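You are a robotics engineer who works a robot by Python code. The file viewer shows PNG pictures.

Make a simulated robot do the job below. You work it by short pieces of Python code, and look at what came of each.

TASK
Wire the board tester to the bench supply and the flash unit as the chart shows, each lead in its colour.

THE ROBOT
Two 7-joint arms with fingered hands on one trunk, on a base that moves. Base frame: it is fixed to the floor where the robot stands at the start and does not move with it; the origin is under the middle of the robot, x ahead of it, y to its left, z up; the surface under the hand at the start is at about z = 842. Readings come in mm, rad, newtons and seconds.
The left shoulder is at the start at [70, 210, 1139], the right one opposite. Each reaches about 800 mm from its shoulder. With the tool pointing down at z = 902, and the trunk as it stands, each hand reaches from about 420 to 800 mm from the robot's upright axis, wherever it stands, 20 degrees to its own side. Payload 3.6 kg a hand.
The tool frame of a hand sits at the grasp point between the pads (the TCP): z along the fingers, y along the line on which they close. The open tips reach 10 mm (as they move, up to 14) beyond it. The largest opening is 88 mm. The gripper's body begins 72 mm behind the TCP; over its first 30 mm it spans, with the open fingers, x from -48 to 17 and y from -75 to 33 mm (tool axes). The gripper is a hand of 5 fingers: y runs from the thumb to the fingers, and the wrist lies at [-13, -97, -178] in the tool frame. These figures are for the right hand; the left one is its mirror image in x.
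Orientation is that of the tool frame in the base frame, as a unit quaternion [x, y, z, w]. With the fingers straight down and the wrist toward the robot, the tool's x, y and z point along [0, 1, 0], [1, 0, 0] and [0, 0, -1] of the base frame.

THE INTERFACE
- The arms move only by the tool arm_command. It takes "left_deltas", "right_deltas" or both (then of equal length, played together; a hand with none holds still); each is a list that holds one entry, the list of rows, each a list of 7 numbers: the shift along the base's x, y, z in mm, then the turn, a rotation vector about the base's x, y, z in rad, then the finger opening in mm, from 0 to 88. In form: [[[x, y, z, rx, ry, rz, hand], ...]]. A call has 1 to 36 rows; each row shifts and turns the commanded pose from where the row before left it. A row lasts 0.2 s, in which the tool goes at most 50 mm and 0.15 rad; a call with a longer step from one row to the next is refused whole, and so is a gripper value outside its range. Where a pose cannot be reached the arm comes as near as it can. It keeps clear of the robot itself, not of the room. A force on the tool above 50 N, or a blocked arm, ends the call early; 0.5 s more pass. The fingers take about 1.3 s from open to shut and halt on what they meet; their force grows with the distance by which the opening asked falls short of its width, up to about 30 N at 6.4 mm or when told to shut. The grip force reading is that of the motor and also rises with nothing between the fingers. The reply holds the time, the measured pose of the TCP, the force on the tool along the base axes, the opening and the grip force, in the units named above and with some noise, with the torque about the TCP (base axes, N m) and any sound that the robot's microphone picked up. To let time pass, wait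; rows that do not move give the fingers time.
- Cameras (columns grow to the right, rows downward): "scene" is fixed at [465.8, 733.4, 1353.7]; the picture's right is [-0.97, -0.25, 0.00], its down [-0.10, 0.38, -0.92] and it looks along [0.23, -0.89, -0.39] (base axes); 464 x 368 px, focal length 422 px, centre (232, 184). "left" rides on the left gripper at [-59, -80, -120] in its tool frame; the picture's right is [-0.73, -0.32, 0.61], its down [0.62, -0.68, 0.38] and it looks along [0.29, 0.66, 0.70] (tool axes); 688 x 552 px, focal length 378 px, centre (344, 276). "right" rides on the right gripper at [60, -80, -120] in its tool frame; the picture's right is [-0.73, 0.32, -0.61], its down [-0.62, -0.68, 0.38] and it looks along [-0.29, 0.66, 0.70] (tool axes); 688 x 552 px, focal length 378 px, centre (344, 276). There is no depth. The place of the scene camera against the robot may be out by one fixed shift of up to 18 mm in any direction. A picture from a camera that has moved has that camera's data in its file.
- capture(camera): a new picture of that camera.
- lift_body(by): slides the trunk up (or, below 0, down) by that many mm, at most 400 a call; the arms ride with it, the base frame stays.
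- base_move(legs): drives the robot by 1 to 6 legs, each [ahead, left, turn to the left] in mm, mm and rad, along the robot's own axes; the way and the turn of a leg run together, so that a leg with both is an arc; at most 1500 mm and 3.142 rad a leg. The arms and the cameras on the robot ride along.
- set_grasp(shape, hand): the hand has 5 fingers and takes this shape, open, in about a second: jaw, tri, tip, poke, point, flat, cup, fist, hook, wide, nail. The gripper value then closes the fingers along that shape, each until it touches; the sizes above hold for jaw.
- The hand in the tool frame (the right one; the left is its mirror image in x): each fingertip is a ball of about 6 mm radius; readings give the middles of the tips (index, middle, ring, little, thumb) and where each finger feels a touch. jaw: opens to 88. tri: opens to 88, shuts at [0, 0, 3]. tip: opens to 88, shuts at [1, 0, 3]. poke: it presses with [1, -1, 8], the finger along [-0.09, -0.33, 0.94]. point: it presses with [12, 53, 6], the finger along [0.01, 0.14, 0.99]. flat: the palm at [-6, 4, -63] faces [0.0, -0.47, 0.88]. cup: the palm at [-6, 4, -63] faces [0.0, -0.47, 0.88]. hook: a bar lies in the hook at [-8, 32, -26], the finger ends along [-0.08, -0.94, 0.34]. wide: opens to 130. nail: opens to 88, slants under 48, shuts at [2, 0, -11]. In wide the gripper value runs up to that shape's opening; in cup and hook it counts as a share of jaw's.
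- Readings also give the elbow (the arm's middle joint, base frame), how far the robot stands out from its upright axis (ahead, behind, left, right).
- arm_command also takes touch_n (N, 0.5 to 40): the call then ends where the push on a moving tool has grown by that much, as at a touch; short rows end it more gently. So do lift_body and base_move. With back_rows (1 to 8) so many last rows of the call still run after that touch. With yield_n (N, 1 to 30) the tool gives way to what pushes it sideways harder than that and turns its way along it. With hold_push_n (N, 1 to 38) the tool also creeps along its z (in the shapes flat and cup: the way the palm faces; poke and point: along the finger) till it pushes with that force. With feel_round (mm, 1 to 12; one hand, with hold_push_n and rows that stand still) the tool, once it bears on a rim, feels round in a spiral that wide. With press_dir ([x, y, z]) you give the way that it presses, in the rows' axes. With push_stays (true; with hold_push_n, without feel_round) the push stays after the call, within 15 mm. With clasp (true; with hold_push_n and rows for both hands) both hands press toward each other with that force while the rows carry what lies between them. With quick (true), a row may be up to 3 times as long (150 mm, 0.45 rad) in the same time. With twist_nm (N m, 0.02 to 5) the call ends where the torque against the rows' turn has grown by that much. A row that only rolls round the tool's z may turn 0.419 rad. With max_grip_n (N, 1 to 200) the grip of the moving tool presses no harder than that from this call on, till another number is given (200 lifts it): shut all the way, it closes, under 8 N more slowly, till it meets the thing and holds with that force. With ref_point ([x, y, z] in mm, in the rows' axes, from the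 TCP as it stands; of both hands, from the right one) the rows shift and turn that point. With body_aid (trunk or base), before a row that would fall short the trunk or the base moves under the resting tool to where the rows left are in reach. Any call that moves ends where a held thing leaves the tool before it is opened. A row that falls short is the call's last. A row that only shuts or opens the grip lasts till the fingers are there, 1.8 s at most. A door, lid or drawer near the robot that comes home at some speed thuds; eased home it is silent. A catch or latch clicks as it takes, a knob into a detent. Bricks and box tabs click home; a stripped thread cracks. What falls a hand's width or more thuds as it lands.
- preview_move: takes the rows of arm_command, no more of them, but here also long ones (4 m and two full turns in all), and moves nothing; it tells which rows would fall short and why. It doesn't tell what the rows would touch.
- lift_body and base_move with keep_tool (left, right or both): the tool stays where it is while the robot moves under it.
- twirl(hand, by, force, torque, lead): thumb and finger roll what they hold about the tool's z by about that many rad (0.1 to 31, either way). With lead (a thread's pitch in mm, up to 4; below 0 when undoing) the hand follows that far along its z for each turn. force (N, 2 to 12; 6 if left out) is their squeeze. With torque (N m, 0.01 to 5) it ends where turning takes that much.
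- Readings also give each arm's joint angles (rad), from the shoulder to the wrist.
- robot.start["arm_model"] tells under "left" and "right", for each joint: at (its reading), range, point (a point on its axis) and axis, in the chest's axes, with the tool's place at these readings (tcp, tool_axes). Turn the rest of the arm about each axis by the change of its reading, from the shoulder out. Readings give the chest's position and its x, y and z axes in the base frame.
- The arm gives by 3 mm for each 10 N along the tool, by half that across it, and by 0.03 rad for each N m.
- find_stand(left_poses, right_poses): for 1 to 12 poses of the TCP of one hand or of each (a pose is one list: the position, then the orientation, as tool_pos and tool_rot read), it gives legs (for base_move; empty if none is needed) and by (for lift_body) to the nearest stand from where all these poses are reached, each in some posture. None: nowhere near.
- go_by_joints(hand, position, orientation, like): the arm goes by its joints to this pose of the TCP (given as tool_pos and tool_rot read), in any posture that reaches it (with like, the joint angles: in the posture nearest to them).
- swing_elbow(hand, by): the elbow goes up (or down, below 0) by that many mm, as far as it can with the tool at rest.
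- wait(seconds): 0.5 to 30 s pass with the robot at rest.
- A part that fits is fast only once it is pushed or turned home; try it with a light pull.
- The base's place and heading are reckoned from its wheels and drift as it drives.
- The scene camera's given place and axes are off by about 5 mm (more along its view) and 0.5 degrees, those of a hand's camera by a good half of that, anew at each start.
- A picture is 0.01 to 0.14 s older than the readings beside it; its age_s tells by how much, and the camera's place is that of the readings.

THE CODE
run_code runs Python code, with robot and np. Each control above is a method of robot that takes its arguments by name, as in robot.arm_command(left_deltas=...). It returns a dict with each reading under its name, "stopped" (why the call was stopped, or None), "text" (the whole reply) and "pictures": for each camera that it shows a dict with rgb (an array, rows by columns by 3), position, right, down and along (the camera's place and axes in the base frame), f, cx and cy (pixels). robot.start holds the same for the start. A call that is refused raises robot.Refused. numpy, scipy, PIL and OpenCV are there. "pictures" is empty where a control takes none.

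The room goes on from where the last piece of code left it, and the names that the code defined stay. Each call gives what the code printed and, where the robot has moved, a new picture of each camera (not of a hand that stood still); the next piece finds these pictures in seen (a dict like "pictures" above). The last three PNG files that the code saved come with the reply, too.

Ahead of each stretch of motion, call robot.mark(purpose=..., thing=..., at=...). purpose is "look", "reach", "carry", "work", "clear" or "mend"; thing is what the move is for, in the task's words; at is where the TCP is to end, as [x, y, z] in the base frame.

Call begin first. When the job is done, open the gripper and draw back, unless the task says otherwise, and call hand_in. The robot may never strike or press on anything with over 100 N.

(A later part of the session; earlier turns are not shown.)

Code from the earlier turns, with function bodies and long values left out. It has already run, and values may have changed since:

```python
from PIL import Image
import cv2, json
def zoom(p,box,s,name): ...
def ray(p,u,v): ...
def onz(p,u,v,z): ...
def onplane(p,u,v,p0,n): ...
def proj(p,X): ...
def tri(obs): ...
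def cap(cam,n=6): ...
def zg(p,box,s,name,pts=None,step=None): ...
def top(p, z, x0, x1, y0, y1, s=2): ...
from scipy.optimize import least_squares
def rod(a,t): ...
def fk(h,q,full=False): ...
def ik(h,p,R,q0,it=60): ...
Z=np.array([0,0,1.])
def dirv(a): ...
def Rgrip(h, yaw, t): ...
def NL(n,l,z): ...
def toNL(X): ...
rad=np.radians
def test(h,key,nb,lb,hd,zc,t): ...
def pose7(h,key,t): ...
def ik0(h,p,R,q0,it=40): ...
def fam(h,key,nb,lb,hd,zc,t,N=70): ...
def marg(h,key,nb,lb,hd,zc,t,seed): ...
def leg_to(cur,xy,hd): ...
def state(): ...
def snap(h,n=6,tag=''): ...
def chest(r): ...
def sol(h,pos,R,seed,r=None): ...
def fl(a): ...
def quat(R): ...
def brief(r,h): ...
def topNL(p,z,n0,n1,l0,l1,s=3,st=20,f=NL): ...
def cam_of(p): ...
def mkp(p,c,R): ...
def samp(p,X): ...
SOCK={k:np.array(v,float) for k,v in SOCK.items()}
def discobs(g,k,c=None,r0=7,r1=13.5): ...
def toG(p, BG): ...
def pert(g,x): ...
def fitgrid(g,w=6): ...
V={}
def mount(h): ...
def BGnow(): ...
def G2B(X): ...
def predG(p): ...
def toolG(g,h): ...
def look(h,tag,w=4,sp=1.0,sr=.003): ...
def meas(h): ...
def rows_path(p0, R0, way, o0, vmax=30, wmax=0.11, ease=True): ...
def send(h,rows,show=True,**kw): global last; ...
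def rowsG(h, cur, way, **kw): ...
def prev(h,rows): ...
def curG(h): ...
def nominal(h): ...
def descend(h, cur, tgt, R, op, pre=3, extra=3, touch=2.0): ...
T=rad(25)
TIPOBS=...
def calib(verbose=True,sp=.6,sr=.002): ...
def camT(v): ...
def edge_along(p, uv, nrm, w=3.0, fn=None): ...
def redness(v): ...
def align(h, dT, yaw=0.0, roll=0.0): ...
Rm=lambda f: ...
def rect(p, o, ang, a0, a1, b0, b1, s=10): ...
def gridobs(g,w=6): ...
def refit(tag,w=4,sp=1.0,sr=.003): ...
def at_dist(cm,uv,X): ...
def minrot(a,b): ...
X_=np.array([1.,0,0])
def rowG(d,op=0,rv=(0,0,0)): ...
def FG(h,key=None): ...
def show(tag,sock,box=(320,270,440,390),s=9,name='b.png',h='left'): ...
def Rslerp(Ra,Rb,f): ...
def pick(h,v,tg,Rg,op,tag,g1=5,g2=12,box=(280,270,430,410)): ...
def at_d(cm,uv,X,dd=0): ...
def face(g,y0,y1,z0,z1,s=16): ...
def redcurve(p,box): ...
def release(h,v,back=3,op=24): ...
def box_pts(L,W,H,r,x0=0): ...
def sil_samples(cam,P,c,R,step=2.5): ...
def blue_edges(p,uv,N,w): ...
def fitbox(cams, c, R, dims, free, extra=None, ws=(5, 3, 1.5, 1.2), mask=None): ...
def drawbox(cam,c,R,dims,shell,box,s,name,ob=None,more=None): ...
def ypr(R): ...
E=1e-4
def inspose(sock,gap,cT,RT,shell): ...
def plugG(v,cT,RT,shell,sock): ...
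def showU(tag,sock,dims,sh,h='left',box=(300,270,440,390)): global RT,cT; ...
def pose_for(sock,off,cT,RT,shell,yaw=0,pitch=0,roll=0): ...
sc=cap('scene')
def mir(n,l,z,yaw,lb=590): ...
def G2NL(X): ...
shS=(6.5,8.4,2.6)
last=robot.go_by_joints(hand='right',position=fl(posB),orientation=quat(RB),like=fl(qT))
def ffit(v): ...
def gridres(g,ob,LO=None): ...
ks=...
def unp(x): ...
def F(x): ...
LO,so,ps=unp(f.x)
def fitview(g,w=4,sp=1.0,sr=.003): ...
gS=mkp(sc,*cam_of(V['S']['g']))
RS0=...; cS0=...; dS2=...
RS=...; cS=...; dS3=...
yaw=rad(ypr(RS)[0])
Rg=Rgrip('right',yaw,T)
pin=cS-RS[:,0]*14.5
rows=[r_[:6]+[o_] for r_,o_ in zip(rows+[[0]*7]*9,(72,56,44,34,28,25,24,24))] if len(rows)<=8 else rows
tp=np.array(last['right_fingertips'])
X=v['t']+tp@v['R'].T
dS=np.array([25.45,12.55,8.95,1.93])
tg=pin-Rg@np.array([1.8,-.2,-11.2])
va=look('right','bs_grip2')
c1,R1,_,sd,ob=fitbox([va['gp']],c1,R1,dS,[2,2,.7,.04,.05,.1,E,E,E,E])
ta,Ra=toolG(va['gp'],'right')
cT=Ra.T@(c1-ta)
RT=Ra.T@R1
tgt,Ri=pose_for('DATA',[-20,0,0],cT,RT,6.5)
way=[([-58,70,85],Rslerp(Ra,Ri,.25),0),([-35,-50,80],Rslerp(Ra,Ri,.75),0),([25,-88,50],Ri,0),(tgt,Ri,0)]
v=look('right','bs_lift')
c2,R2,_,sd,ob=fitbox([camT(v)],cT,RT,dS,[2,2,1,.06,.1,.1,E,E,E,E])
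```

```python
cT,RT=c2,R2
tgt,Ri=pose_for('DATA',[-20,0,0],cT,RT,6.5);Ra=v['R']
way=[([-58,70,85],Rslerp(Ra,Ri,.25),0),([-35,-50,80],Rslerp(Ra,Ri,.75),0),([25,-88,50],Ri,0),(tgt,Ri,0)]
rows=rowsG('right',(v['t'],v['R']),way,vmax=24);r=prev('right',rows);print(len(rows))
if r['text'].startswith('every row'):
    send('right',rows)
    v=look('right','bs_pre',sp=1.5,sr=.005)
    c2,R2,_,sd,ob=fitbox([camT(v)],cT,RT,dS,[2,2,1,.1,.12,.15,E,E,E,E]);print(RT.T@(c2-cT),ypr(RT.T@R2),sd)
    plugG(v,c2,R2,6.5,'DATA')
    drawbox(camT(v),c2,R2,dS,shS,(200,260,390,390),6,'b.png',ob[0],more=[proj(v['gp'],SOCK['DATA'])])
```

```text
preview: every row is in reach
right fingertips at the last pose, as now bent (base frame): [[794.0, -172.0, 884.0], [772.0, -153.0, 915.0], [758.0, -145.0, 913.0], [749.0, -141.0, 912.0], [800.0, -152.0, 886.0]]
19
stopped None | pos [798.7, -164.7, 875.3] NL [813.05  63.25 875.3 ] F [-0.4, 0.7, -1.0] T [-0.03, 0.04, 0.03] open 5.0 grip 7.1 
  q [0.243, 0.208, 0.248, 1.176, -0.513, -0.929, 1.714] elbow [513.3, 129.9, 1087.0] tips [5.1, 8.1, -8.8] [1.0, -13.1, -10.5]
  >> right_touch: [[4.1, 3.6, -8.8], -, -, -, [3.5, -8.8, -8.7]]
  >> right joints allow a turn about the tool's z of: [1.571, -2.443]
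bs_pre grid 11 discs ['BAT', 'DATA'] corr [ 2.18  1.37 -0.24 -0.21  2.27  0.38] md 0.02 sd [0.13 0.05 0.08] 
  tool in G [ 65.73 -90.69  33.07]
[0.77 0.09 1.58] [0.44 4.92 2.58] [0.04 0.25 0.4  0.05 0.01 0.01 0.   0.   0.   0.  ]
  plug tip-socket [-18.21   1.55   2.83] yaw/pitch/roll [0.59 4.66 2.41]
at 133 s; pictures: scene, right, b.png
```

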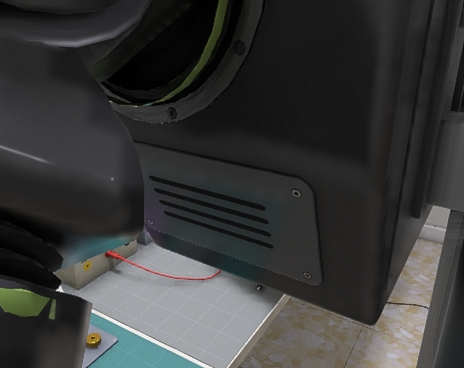

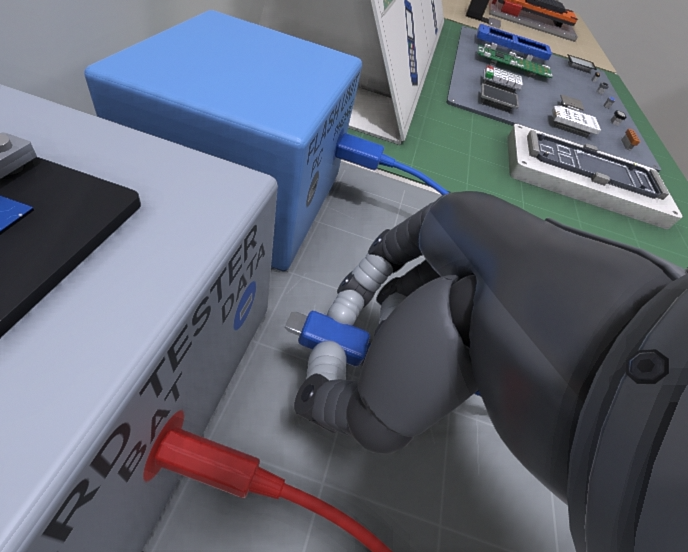

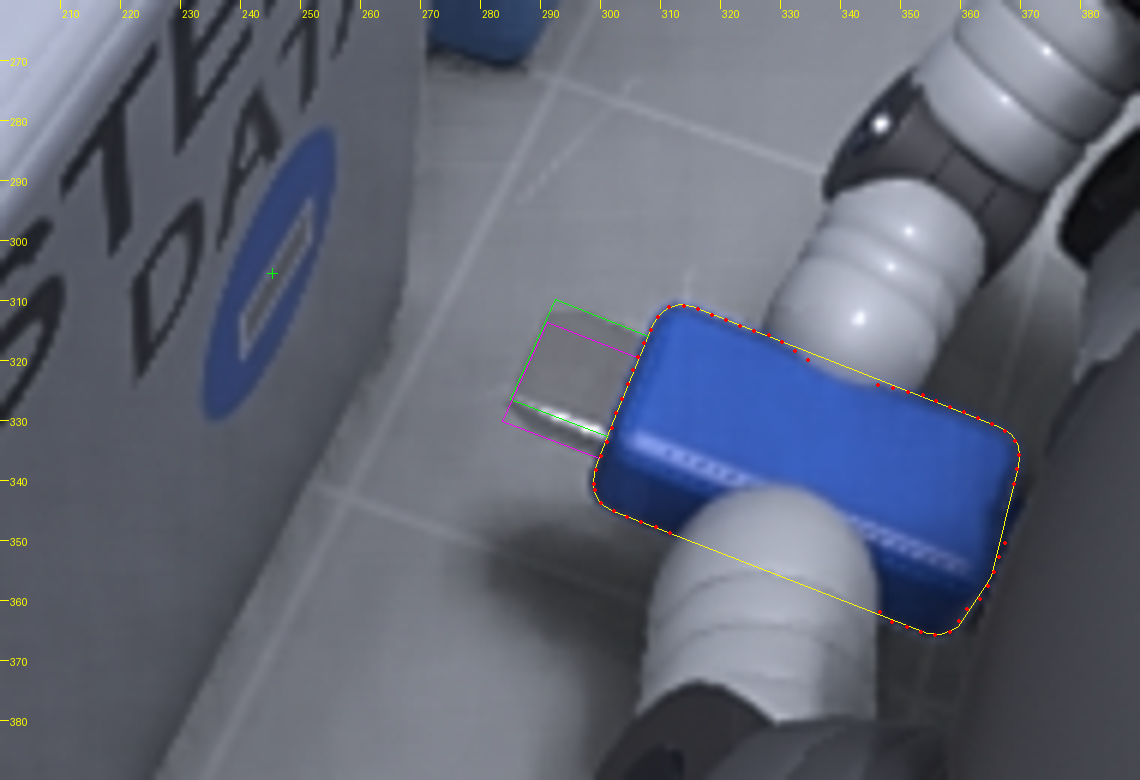

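```python
c2,R2,_,sd,ob=fitbox([camT(v)],cT,RT,dS,[2,2,1,.025,.12,.15,E,E,E,E]);print(RT.T@(c2-cT),ypr(RT.T@R2),sd)
cT,RT=c2,R2;plugG(v,cT,RT,6.5,'DATA')
calib(0)
tgt,Ri=pose_for('DATA',[-2.2,0,0.2],cT,RT,6.5)
v['t'],v['R']=toolG(v['gp'],'right')
# keep the plug fixed to the camera while the mount estimate is refreshed
c2,R2,_,sd,ob=fitbox([camT(v)],cT,RT,dS,[2,2,1,.01,.1,.1,E,E,E,E]);cT,RT=c2,R2;plugG(v,cT,RT,6.5,'DATA')
tgt,Ri=pose_for('DATA',[-2.2,0,0.2],cT,RT,6.5)
robot.mark(purpose='work',thing='small blue plug into DATA',at=fl(G2B(tgt+[9,0,0])))
send('right',rowsG('right',(v['t'],v['R']),[(tgt,Ri,0)],vmax=6,wmax=.035))
v=showU('bs_pre2','DATA',dS,shS,h='right',box=(255,275,385,385))
```

```text
[0.78 0.01 1.41] [0.46 4.96 0.18] [0.03 0.24 0.37 0.02 0.01 0.01 0.   0.   0.   0.  ]
  plug tip-socket [-18.2    1.47   2.67] yaw/pitch/roll [0.61 4.69 0.01]
  plug tip-socket [-18.2    1.57   2.84] yaw/pitch/roll [0.64 4.79 0.08]
stopped None | pos [812.9, -171.2, 874.1] NL [828.49  60.94 874.1 ] F [0.7, 0.0, 0.9] T [0.0, 0.0, -0.02] open 5.5 grip 7.1 
  q [0.353, 0.215, 0.227, 1.047, -0.548, -0.983, 1.696] elbow [537.2, 121.6, 1096.0] tips [3.0, 8.6, -9.7] [1.0, -13.1, -10.5]
  >> right_touch: [[2.1, 3.9, -8.9], -, -, -, [2.7, -9.1, -9.0]]
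  >> right joints allow a turn about the tool's z of: [0.873, -2.269]
bs_pre2 grid 10 discs [] corr [-1.41 -0.95 -0.34 -0.78 -1.2  -3.05] md 0.01 sd [0.23 0.12 0.24] 
  tool in G [ 80.42 -93.51  31.56]
  slip [-0.51 -0.42  0.03] [-2.92  1.54  0.79] F [0.67 0.2  0.9 ]
  plug tip-socket [-3.02 -1.38  0.3 ] yaw/pitch/roll [-3.12  1.63  0.74]
at 135 s; pictures: scene, right, b.png
```

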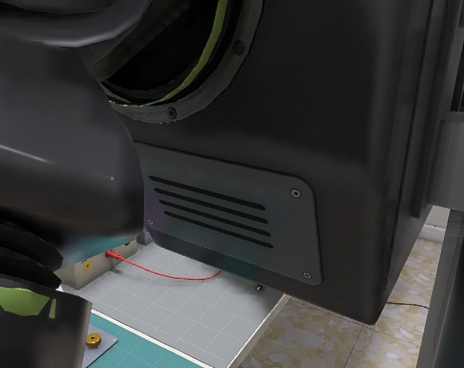

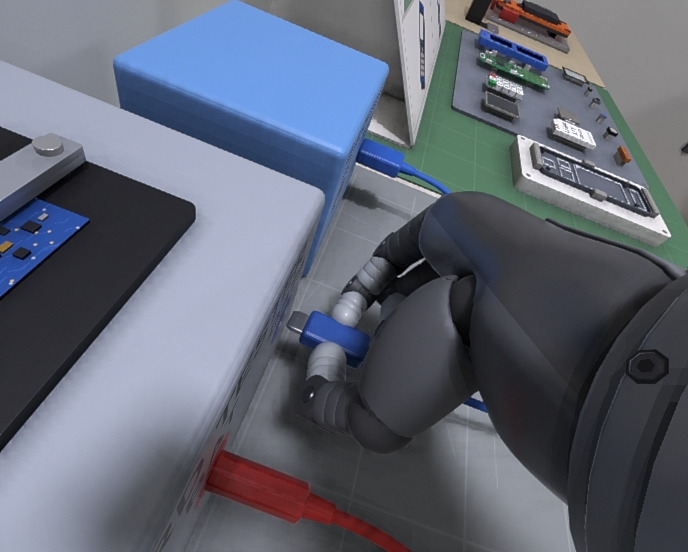

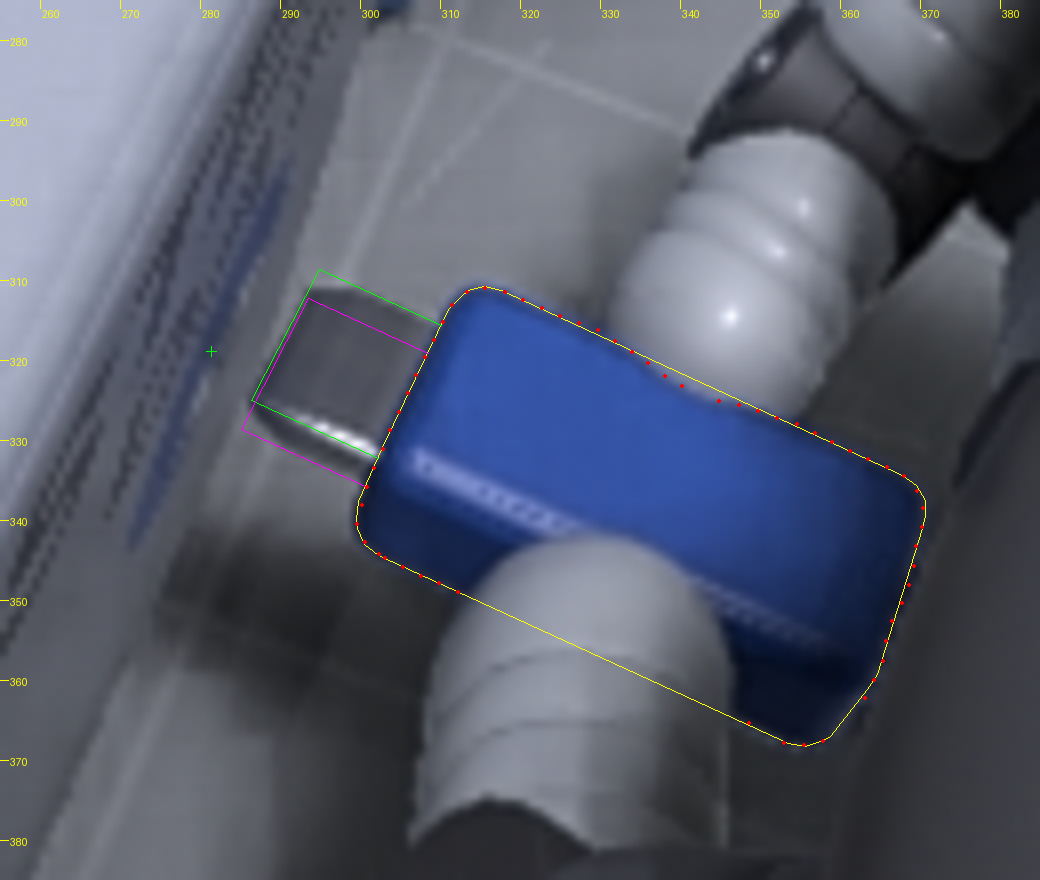

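```python
tgt,Ri=pose_for('DATA',[-1.2,0,0.1],cT,RT,6.5)
send('right',rowsG('right',(v['t'],v['R']),[(tgt,Ri,0)],vmax=1.5,wmax=.025))
v=showU('bs_pre3','DATA',dS,shS,h='right',box=(255,275,385,385))
```

```text
stopped None | pos [814.7, -171.4, 873.4] NL [830.28  61.25 873.4 ] F [-1.5, 0.2, -0.2] T [0.03, -0.01, 0.0] open 5.5 grip 6.5 
  q [0.351, 0.225, 0.213, 1.047, -0.527, -0.97, 1.644] elbow [536.4, 117.3, 1098.8] tips [3.0, 8.6, -9.7] [1.0, -13.1, -10.5]
  >> right_touch: [[2.1, 4.1, -8.4], -, -, -, [2.6, -9.3, -9.4]]
  >> right joints allow a turn about the tool's z of: [0.873, -2.269]
bs_pre3 grid 6 discs [] corr [-1.25 -0.33 -0.68 -0.9   0.63 -2.57] md 0.01 sd [0.27 0.39 0.38] 
  tool in G [ 82.41 -92.95  31.71]
  slip [-0.09 -0.19  0.61] [-0.22  3.19  0.94] F [-1.5  -0.23 -0.2 ]
  plug tip-socket [-1.08  0.02  1.01] yaw/pitch/roll [-0.36  3.61  1.01]
at 136 s; pictures: scene, right, b.png
```

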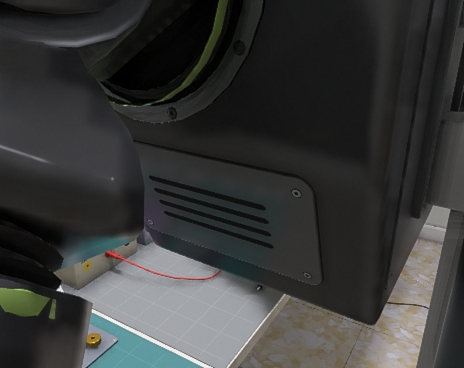

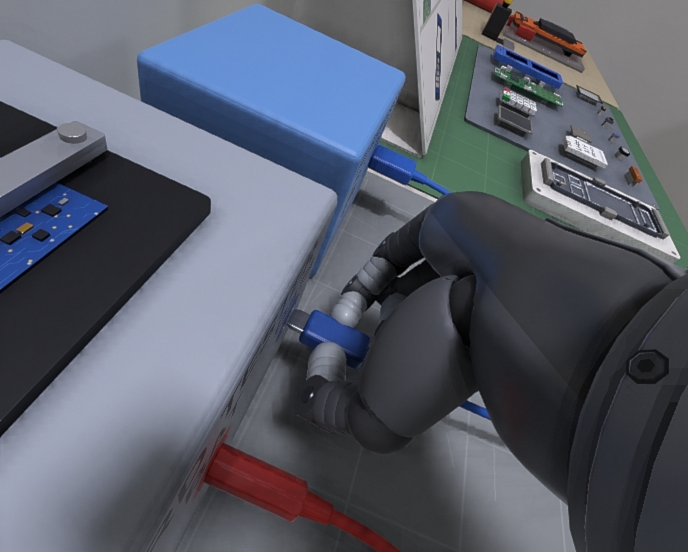

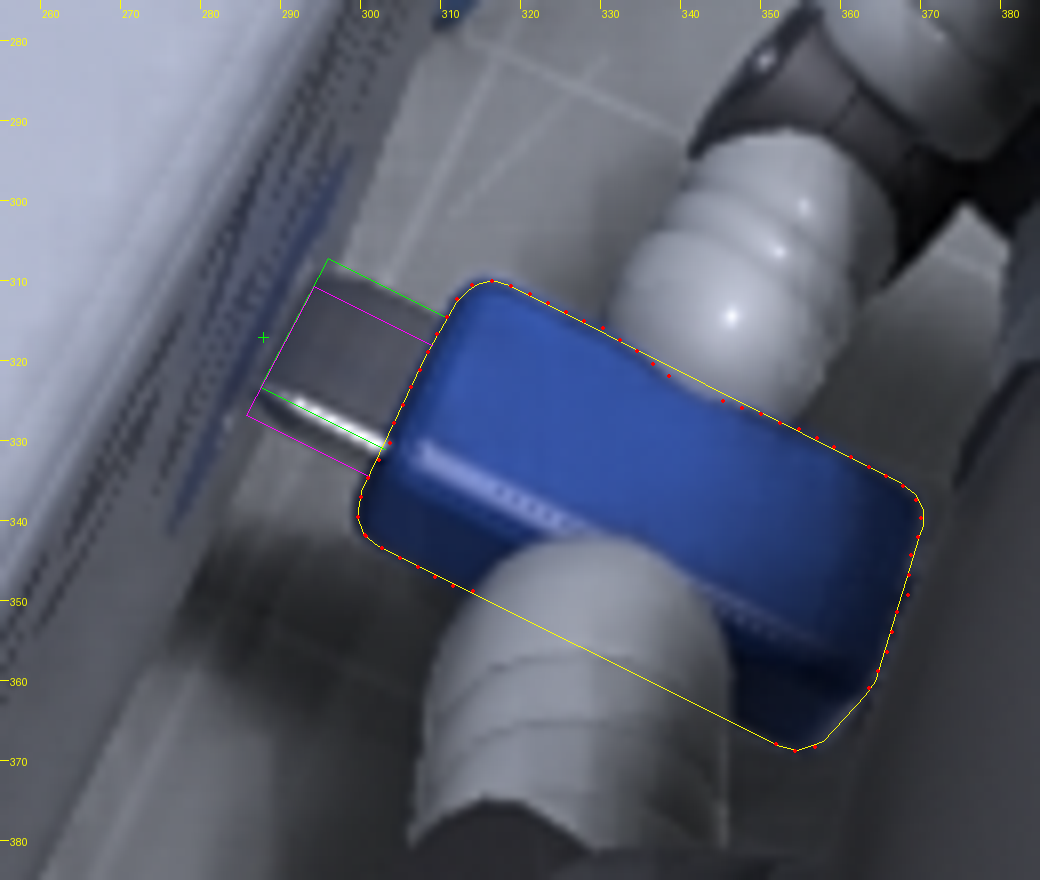

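```python
def edgeon(v,sock,col='b'):
    g=v['gp'];c=SOCK[sock];los=c-g['position'];los[0]=0;los/=np.linalg.norm(los);pe=np.cross(X_,los)
    a=proj(g,c+pe*10);b=proj(g,c-pe*10);m=proj(g,c);e=(a-b)/np.linalg.norm(a-b);n=np.array([-e[1],e[0]]);sc_=np.linalg.norm(a-b)/20
    s=np.arange(-14,14.01,.1);t=np.arange(-6,6.01,.25);P=m+s[:,None,None]*sc_*e+t[None,:,None]*n-.5
    im=cv2.remap(g['rgb'].astype(np.float32),P[...,0].astype(np.float32),P[...,1].astype(np.float32),cv2.INTER_CUBIC)
    ch=(im[...,2]-im[...,0]) if col=='b' else (im[...,0]-im[...,2]) if col=='r' else -im.mean(-1)
    pr=np.clip(ch-np.median(ch),0,None).sum(1);return s,pr,pe,im
s,pr,pe,im=edgeon(v,'DATA');print(pe);print(np.c_[s,pr][::7].T.round(0 if 0 else 1))
Image.fromarray(np.clip(np.repeat(np.repeat(im.transpose(1,0,2),4,0),4,1)*2,0,255).astype(np.uint8)).save('a.png')
```

```text
[ 0.    0.83 -0.55]
[[-14.  -13.3 -12.6 -11.9 -11.2 -10.5  -9.8  -9.1  -8.4  -7.7  -7.   -6.3  -5.6  -4.9  -4.2  -3.5  -2.8  -2.1  -1.4  -0.7  -0.    0.7   1.4   2.1
    2.8   3.5   4.2   4.9   5.6   6.3   7.    7.7   8.4   9.1   9.8  10.5  11.2  11.9  12.6  13.3  14. ]
 [  0.    0.    0.    0.    0.    0.   23.6  96.1 212.7 333.1 408.9 483.6 497.4 469.6 426.6 396.1 373.4 364.3 392.3 407.8 414.4 395.9 360.5 335.5
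  249.7 125.  100.3 125.9 159.7 173.4 152.3 140.9 113.   69.4  25.2   0.    0.    0.    0.    0.    0. ]]
at 136 s; pictures: a.png
```

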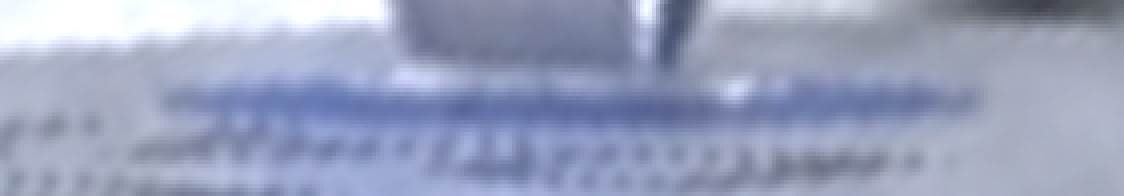

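```python
send('right',[rowG([0,.1,-.7]),rowG([.2,.05,-.55])]+[rowG([.6,0,0])]*7,touch_n=2.5)
v=showU('bs_in1','DATA',dS,shS,h='right',box=(255,275,385,385))
s,pr,pe,im=edgeon(v,'DATA');Image.fromarray(np.clip(np.repeat(np.repeat(im.transpose(1,0,2),4,0),4,1)*2,0,255).astype(np.uint8)).save('a.png')
```

```text
stopped stopped in row 9 (right hand): the force on the tool changed by as much as was asked; the commanded pose now lies on the row's line, as far along as the tool got | pos [816.1, -172.8, 873.0] NL [832.01  60.29 873.  ] F [-0.6, -0.9, 1.3] T [-0.01, 0.01, 0.01] open 5.8 grip 11.5 
  q [0.361, 0.225, 0.211, 1.026, -0.532, -0.96, 1.651] elbow [541.3, 115.8, 1100.9] tips [3.4, 8.4, -8.8] [1.0, -13.1, -10.5]
  >> right_touch: [[1.0, 4.8, -7.6], -, -, -, [0.2, -8.0, -8.2]]
  >> right joints allow a turn about the tool's z of: [0.873, -2.269]
  >> stopped in row 9 (right hand): the force on the tool changed by as much as was asked; the commanded pose now lies on the row's line, as far along as the tool got
bs_in1 grid 5 discs [] corr [-0.75 -0.04  0.44  0.1   1.3   0.43] md 0.00 sd [0.39 0.71 0.45] 
  tool in G [ 84.85 -93.52  29.95]
  slip [-0.92 -0.7  -0.06] [ 2.03  3.89 -0.48] F [-0.32 -1.03  1.3 ]
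  plug tip-socket [ 0.4  -0.98 -0.46] yaw/pitch/roll [1.68 7.45 0.33]
at 138 s; pictures: scene, b.png, a.png
```

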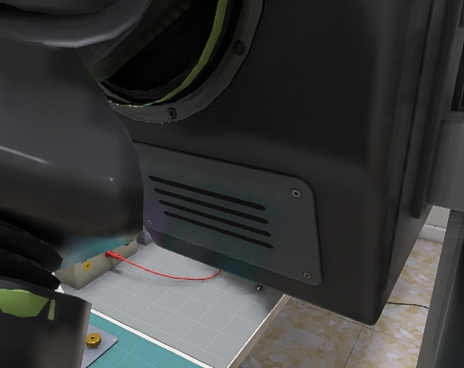

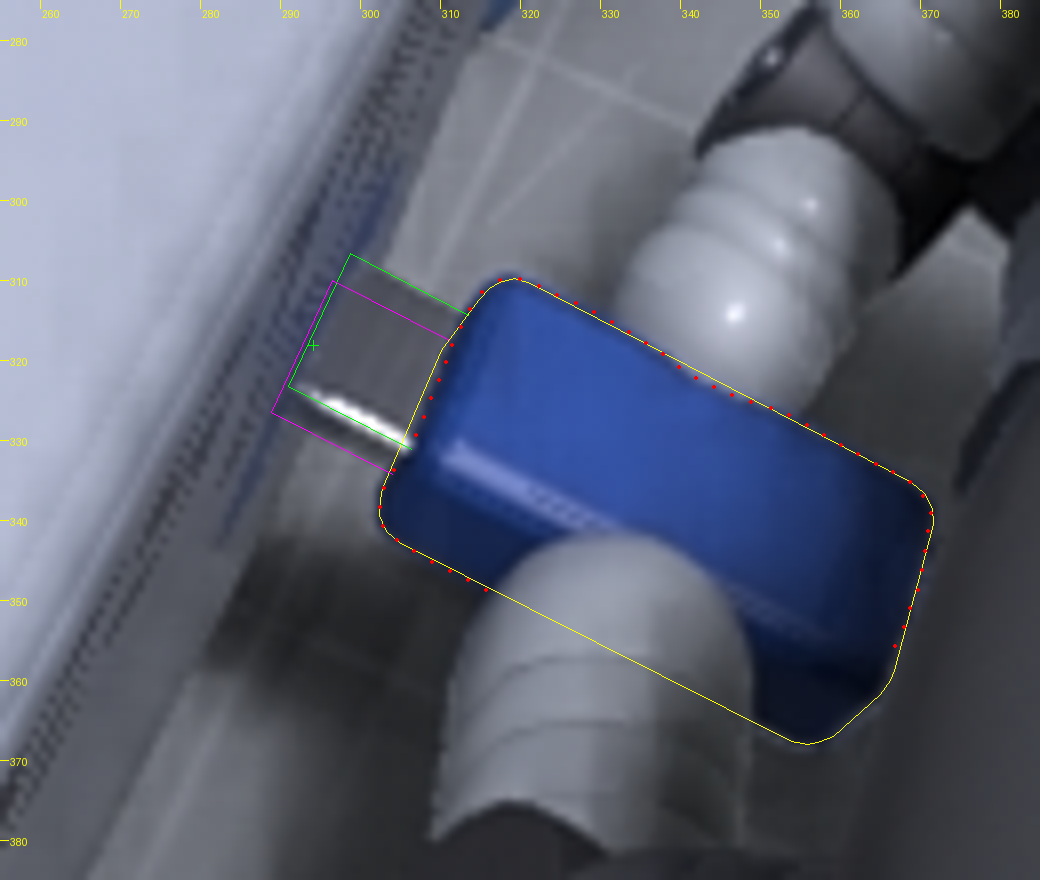

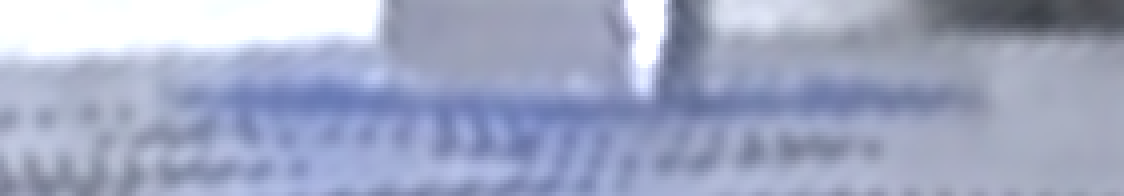

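```python
Rp=v['R']@RT;tipG=v['t']+v['R']@cT+Rp[:,0]*6.5
dR=rod(Z,rad(-1.2))@rod(np.array([0,1.,0]),rad(4.0))
tgt=tipG+np.array([0,.65,-.4])+dR@(v['t']-tipG)
PD=fl(BGnow()[1]@X_)
rows=rowsG('right',(v['t'],v['R']),[(tgt,dR@v['R'],0)],vmax=.5,wmax=.016);print(len(rows))
send('right',rows+[rowG([0,0,0])]*2,hold_push_n=2,press_dir=PD)
v=showU('bs_in2','DATA',dS,shS,h='right',box=(255,275,385,385))
s,pr,pe,im=edgeon(v,'DATA');Image.fromarray(np.clip(np.repeat(np.repeat(im.transpose(1,0,2),4,0),4,1)*2,0,255).astype(np.uint8)).save('a.png')
```

```text
6
stopped None | pos [816.4, -170.8, 872.9] NL [831.75  62.3  872.9 ] F [-2.8, -1.3, 0.6] T [0.0, -0.03, -0.06] open 5.3 grip 9.8 
  q [0.41, 0.223, 0.202, 0.979, -0.55, -1.035, 1.627] elbow [553.9, 114.3, 1109.7] tips [3.3, 7.9, -8.8] [1.9, -11.5, -10.9]
  >> left_mean force: [-0.04, -0.3, 0.19]
  >> right_mean force: [-2.48, -0.32, -0.01]
  >> right_touch: [[4.2, 4.7, -8.8], -, -, -, [2.0, -6.8, -8.8]]
  >> right joints allow a turn about the tool's z of: [0.698, -1.571]
bs_in2 grid 8 discs [] corr [-0.17  0.04 -0.26 -0.67  0.7   0.96] md 0.01 sd [0.15 0.16 0.27] 
  tool in G [ 83.82 -91.75  30.7 ]
  slip [ 0.15 -1.07  0.15] [-3.8   1.47 -0.39] F [-2.29 -1.01 -0.01]
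  plug tip-socket [ 0.37 -1.12 -0.7 ] yaw/pitch/roll [-3.37  4.6   0.45]
at 140 s; pictures: scene, right, b.png, a.png
```

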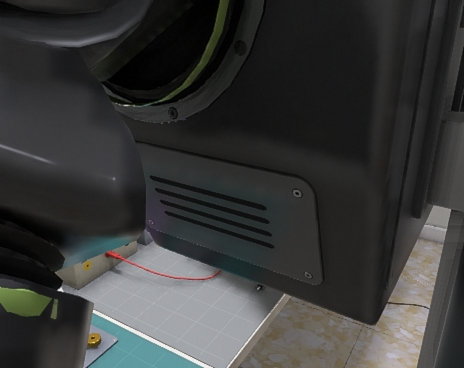

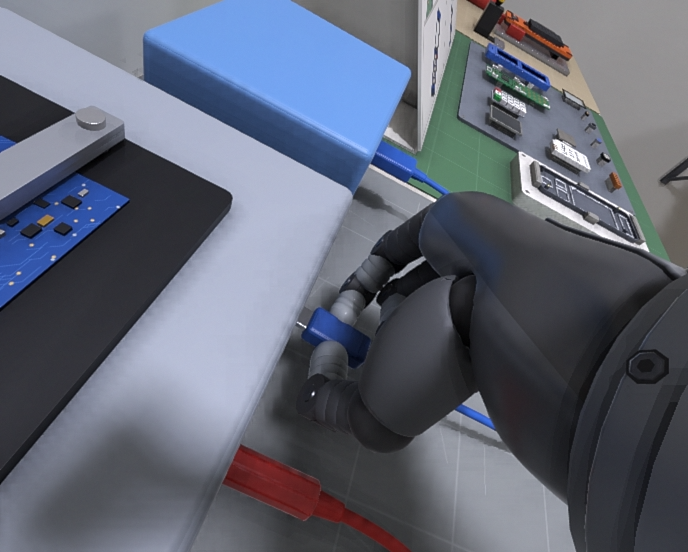

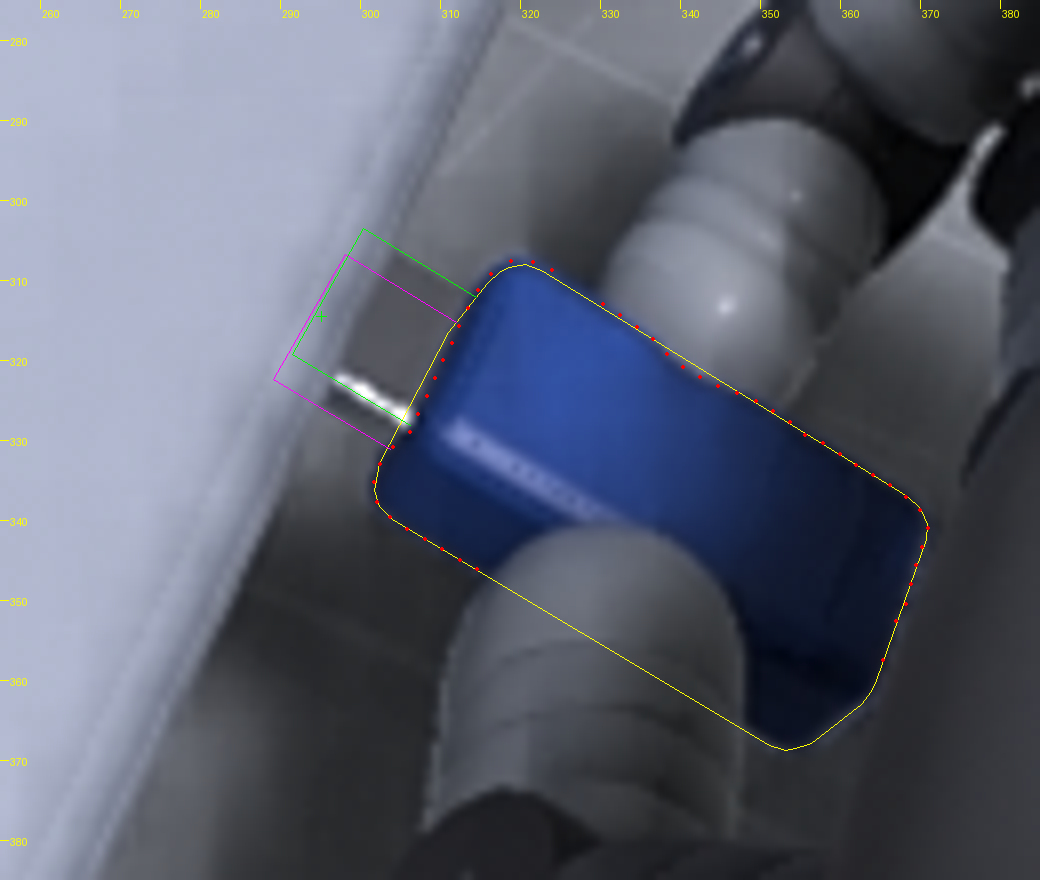

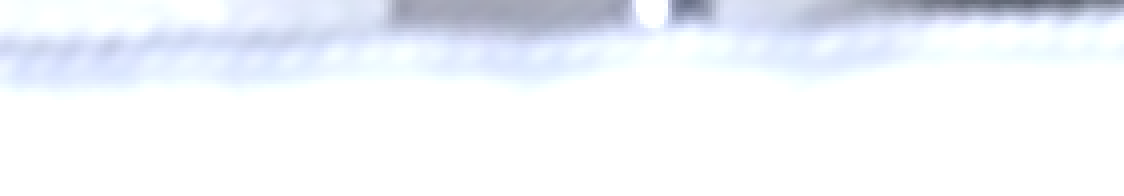

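```python
robot.mark(purpose='mend',thing='small blue plug into DATA',at=fl(G2B(v['t']+[9,0,0])))
send('right',[rowG([-.7,0,0]),rowG([-.7,0,0]),rowG([0,0,0]),rowG([0,0,0])])
v=showU('bs_in3','DATA',dS,shS,h='right',box=(255,275,385,385))
print('pinch point of model in tool',cT-RT[:,0]*9.5)
```

```text
stopped None | pos [815.3, -170.3, 873.8] NL [830.55  62.47 873.8 ] F [0.2, -1.7, -0.3] T [0.02, 0.01, -0.04] open 5.8 grip 6.9 
  q [0.405, 0.222, 0.204, 0.988, -0.548, -1.037, 1.623] elbow [551.6, 112.7, 1105.4] tips [3.4, 7.5, -9.7] [1.7, -13.1, -10.3]
  >> left_mean force: [-0.12, 0.3, 0.35]
  >> right_mean force: [-0.49, -0.73, 0.18]
  >> right_touch: [[2.3, 4.3, -8.6], -, -, -, [1.2, -7.4, -9.0]]
  >> right joints allow a turn about the tool's z of: [0.698, -1.571]
bs_in3 grid 8 discs [] corr [-0.88  0.75 -0.75  2.85  1.57  0.52] md 0.01 sd [0.16 0.17 0.29] 
  tool in G [ 83.35 -91.16  30.98]
  slip [0.46 1.11 0.71] [-0.52 -2.89 -0.62] F [-0.26 -0.84  0.18]
  plug tip-socket [ 0.4   0.5  -0.02] yaw/pitch/roll [-3.86  1.65 -0.18]
pinch point of model in tool [ 5.55 -3.02 -9.37]
at 141 s; pictures: scene, b.png
```

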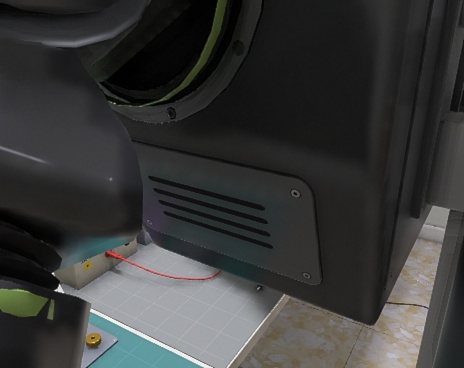

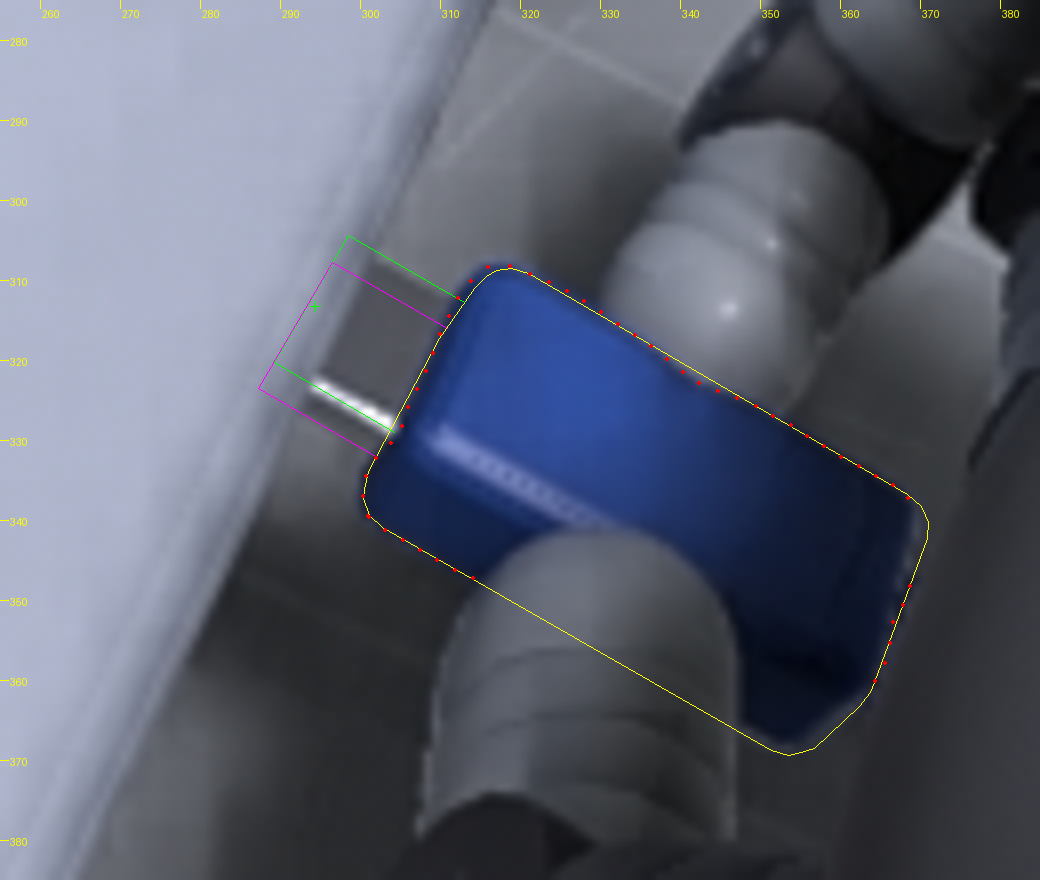

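```python
robot.mark(purpose='work',thing='small blue plug into DATA',at=fl(G2B(v['t']+[9,0,0])))
Rp=v['R']@RT;tipG=v['t']+v['R']@cT+Rp[:,0]*6.5
dR=rod(Z,rad(1.5))
tgt=tipG+np.array([.4,-.35,0])+dR@(v['t']-tipG)
rows=rowsG('right',(v['t'],v['R']),[(tgt,dR@v['R'],0)],vmax=.6,wmax=.014,ease=False)
send('right',rows+[rowG([.7,0,0])]*7,touch_n=5,max_grip_n=20)
v=showU('bs_in4','DATA',dS,shS,h='right',box=(255,275,385,385))
```

```text
stopped stopped in row 9 (right hand): the force on the tool changed by as much as was asked; the commanded pose now lies on the row's line, as far along as the tool got | pos [817.4, -172.9, 871.6] NL [833.29  60.56 871.6 ] F [-1.8, 1.3, -1.7] T [0.01, 0.04, 0.02] open 5.3 grip 19.7 
  q [0.407, 0.23, 0.201, 0.977, -0.534, -1.014, 1.6] elbow [551.1, 112.5, 1103.0] tips [2.5, 6.9, -10.0] [2.3, -11.8, -11.7]
  >> right_touch: [[2.5, 5.2, -8.6], -, -, -, [0.6, -7.8, -10.2]]
  >> right joints allow a turn about the tool's z of: [0.698, -1.396]
  >> stopped in row 9 (right hand): the force on the tool changed by as much as was asked; the commanded pose now lies on the row's line, as far along as the tool got
bs_in4 grid 6 discs [] corr [-1.69 -0.8  -1.1  -0.15  1.88 -1.97] md 0.01 sd [0.24 0.43 0.44] 
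  tool in G [ 85.26 -93.18  29.56]
  slip [-1.17  0.15 -0.19] [6.06 2.56 0.09] F [-2.09  0.74 -1.7 ]
  plug tip-socket [ 1.09 -0.14 -1.4 ] yaw/pitch/roll [ 3.73  4.09 -0.31]
at 144 s; pictures: scene, b.png
```

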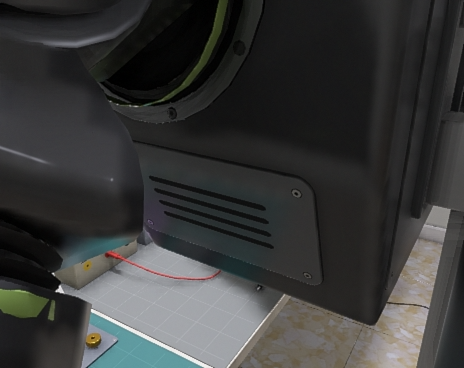

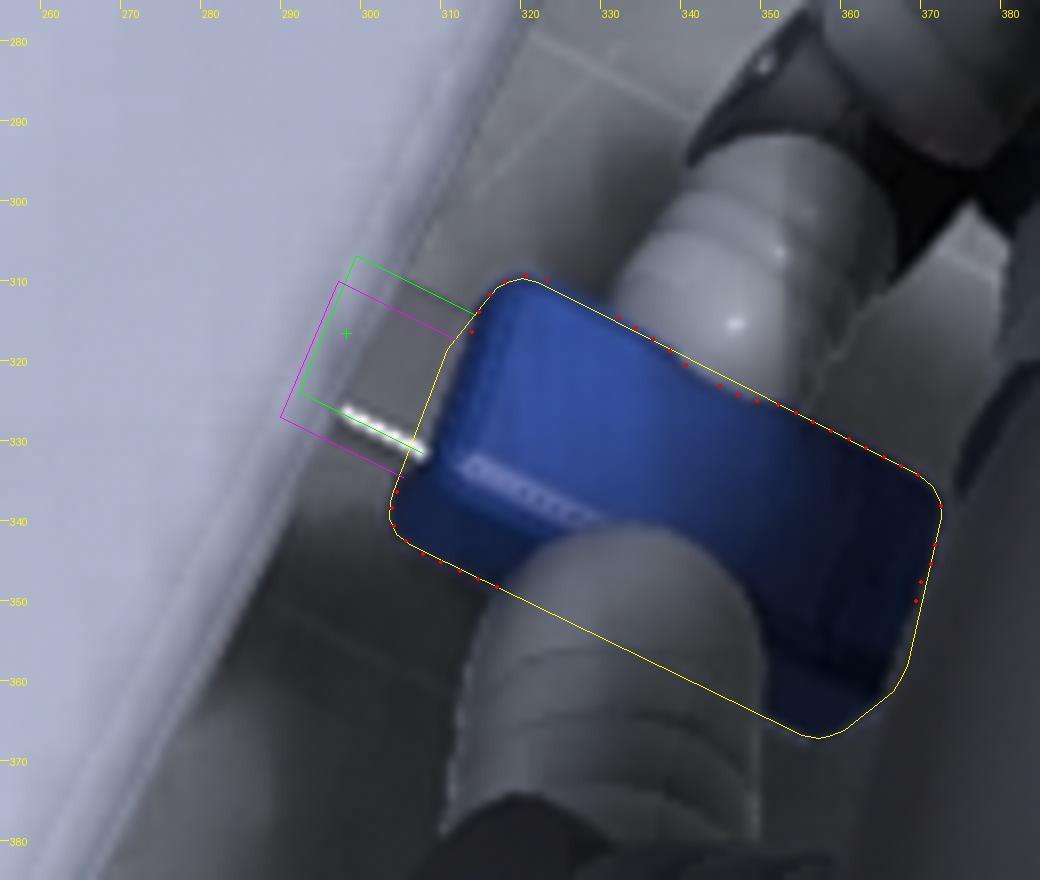

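```python
last=robot.wait(seconds=0.5);brief(last,'right');print(FG('right'))
v=look('right','bs_in5');v['skip']=True
def bright(p,gam=.55):
    q=dict(p);q['rgb']=(255*(p['rgb']/255.)**gam).astype(np.uint8);return q
c2,R2,_,sd,ob=fitbox([camT(v)],cT,RT,dS,[2,1,1,.04,.1,.1,E,E,E,E]);plugG(v,c2,R2,6.5,'DATA')
drawbox(bright(camT(v)),c2,R2,dS,shS,(280,295,380,375),12,'b.png',ob[0],more=[proj(v['gp'],SOCK['DATA'])])
zg(bright(v['p']),(280,295,380,375),12,'a.png');zg(bright(V['bs_pre3']['p']),(280,295,380,375),12,'c.png')
```

```text
stopped None | pos [816.4, -172.8, 873.4] NL [832.3   60.38 873.4 ] F [-1.7, -0.1, -0.8] T [-0.01, -0.02, 0.0] open 5.3 grip 15.7 
  q [0.407, 0.23, 0.201, 0.979, -0.534, -1.016, 1.599] elbow [551.1, 112.5, 1103.0] tips [4.8, 7.8, -9.8] [2.3, -11.8, -11.7]
  >> left_mean force: [-0.06, -0.33, -0.28]
  >> right_mean force: [-1.9, 0.91, -0.87]
  >> right_touch: [[3.5, 4.0, -9.1], -, -, -, [2.8, -8.2, -10.7]]
[-2.08  0.33 -0.87]
bs_in5 grid 8 discs [] corr [ 0.15  0.05  0.47  1.64  1.8  -1.83] md 0.01 sd [0.13 0.25 0.34] 
  tool in G [ 84.93 -93.28  30.2 ]
  plug tip-socket [ 0.94  0.13 -0.59] yaw/pitch/roll [ 4.71  4.94 -0.41]
at 144 s; pictures: scene, b.png, a.png, c.png
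```

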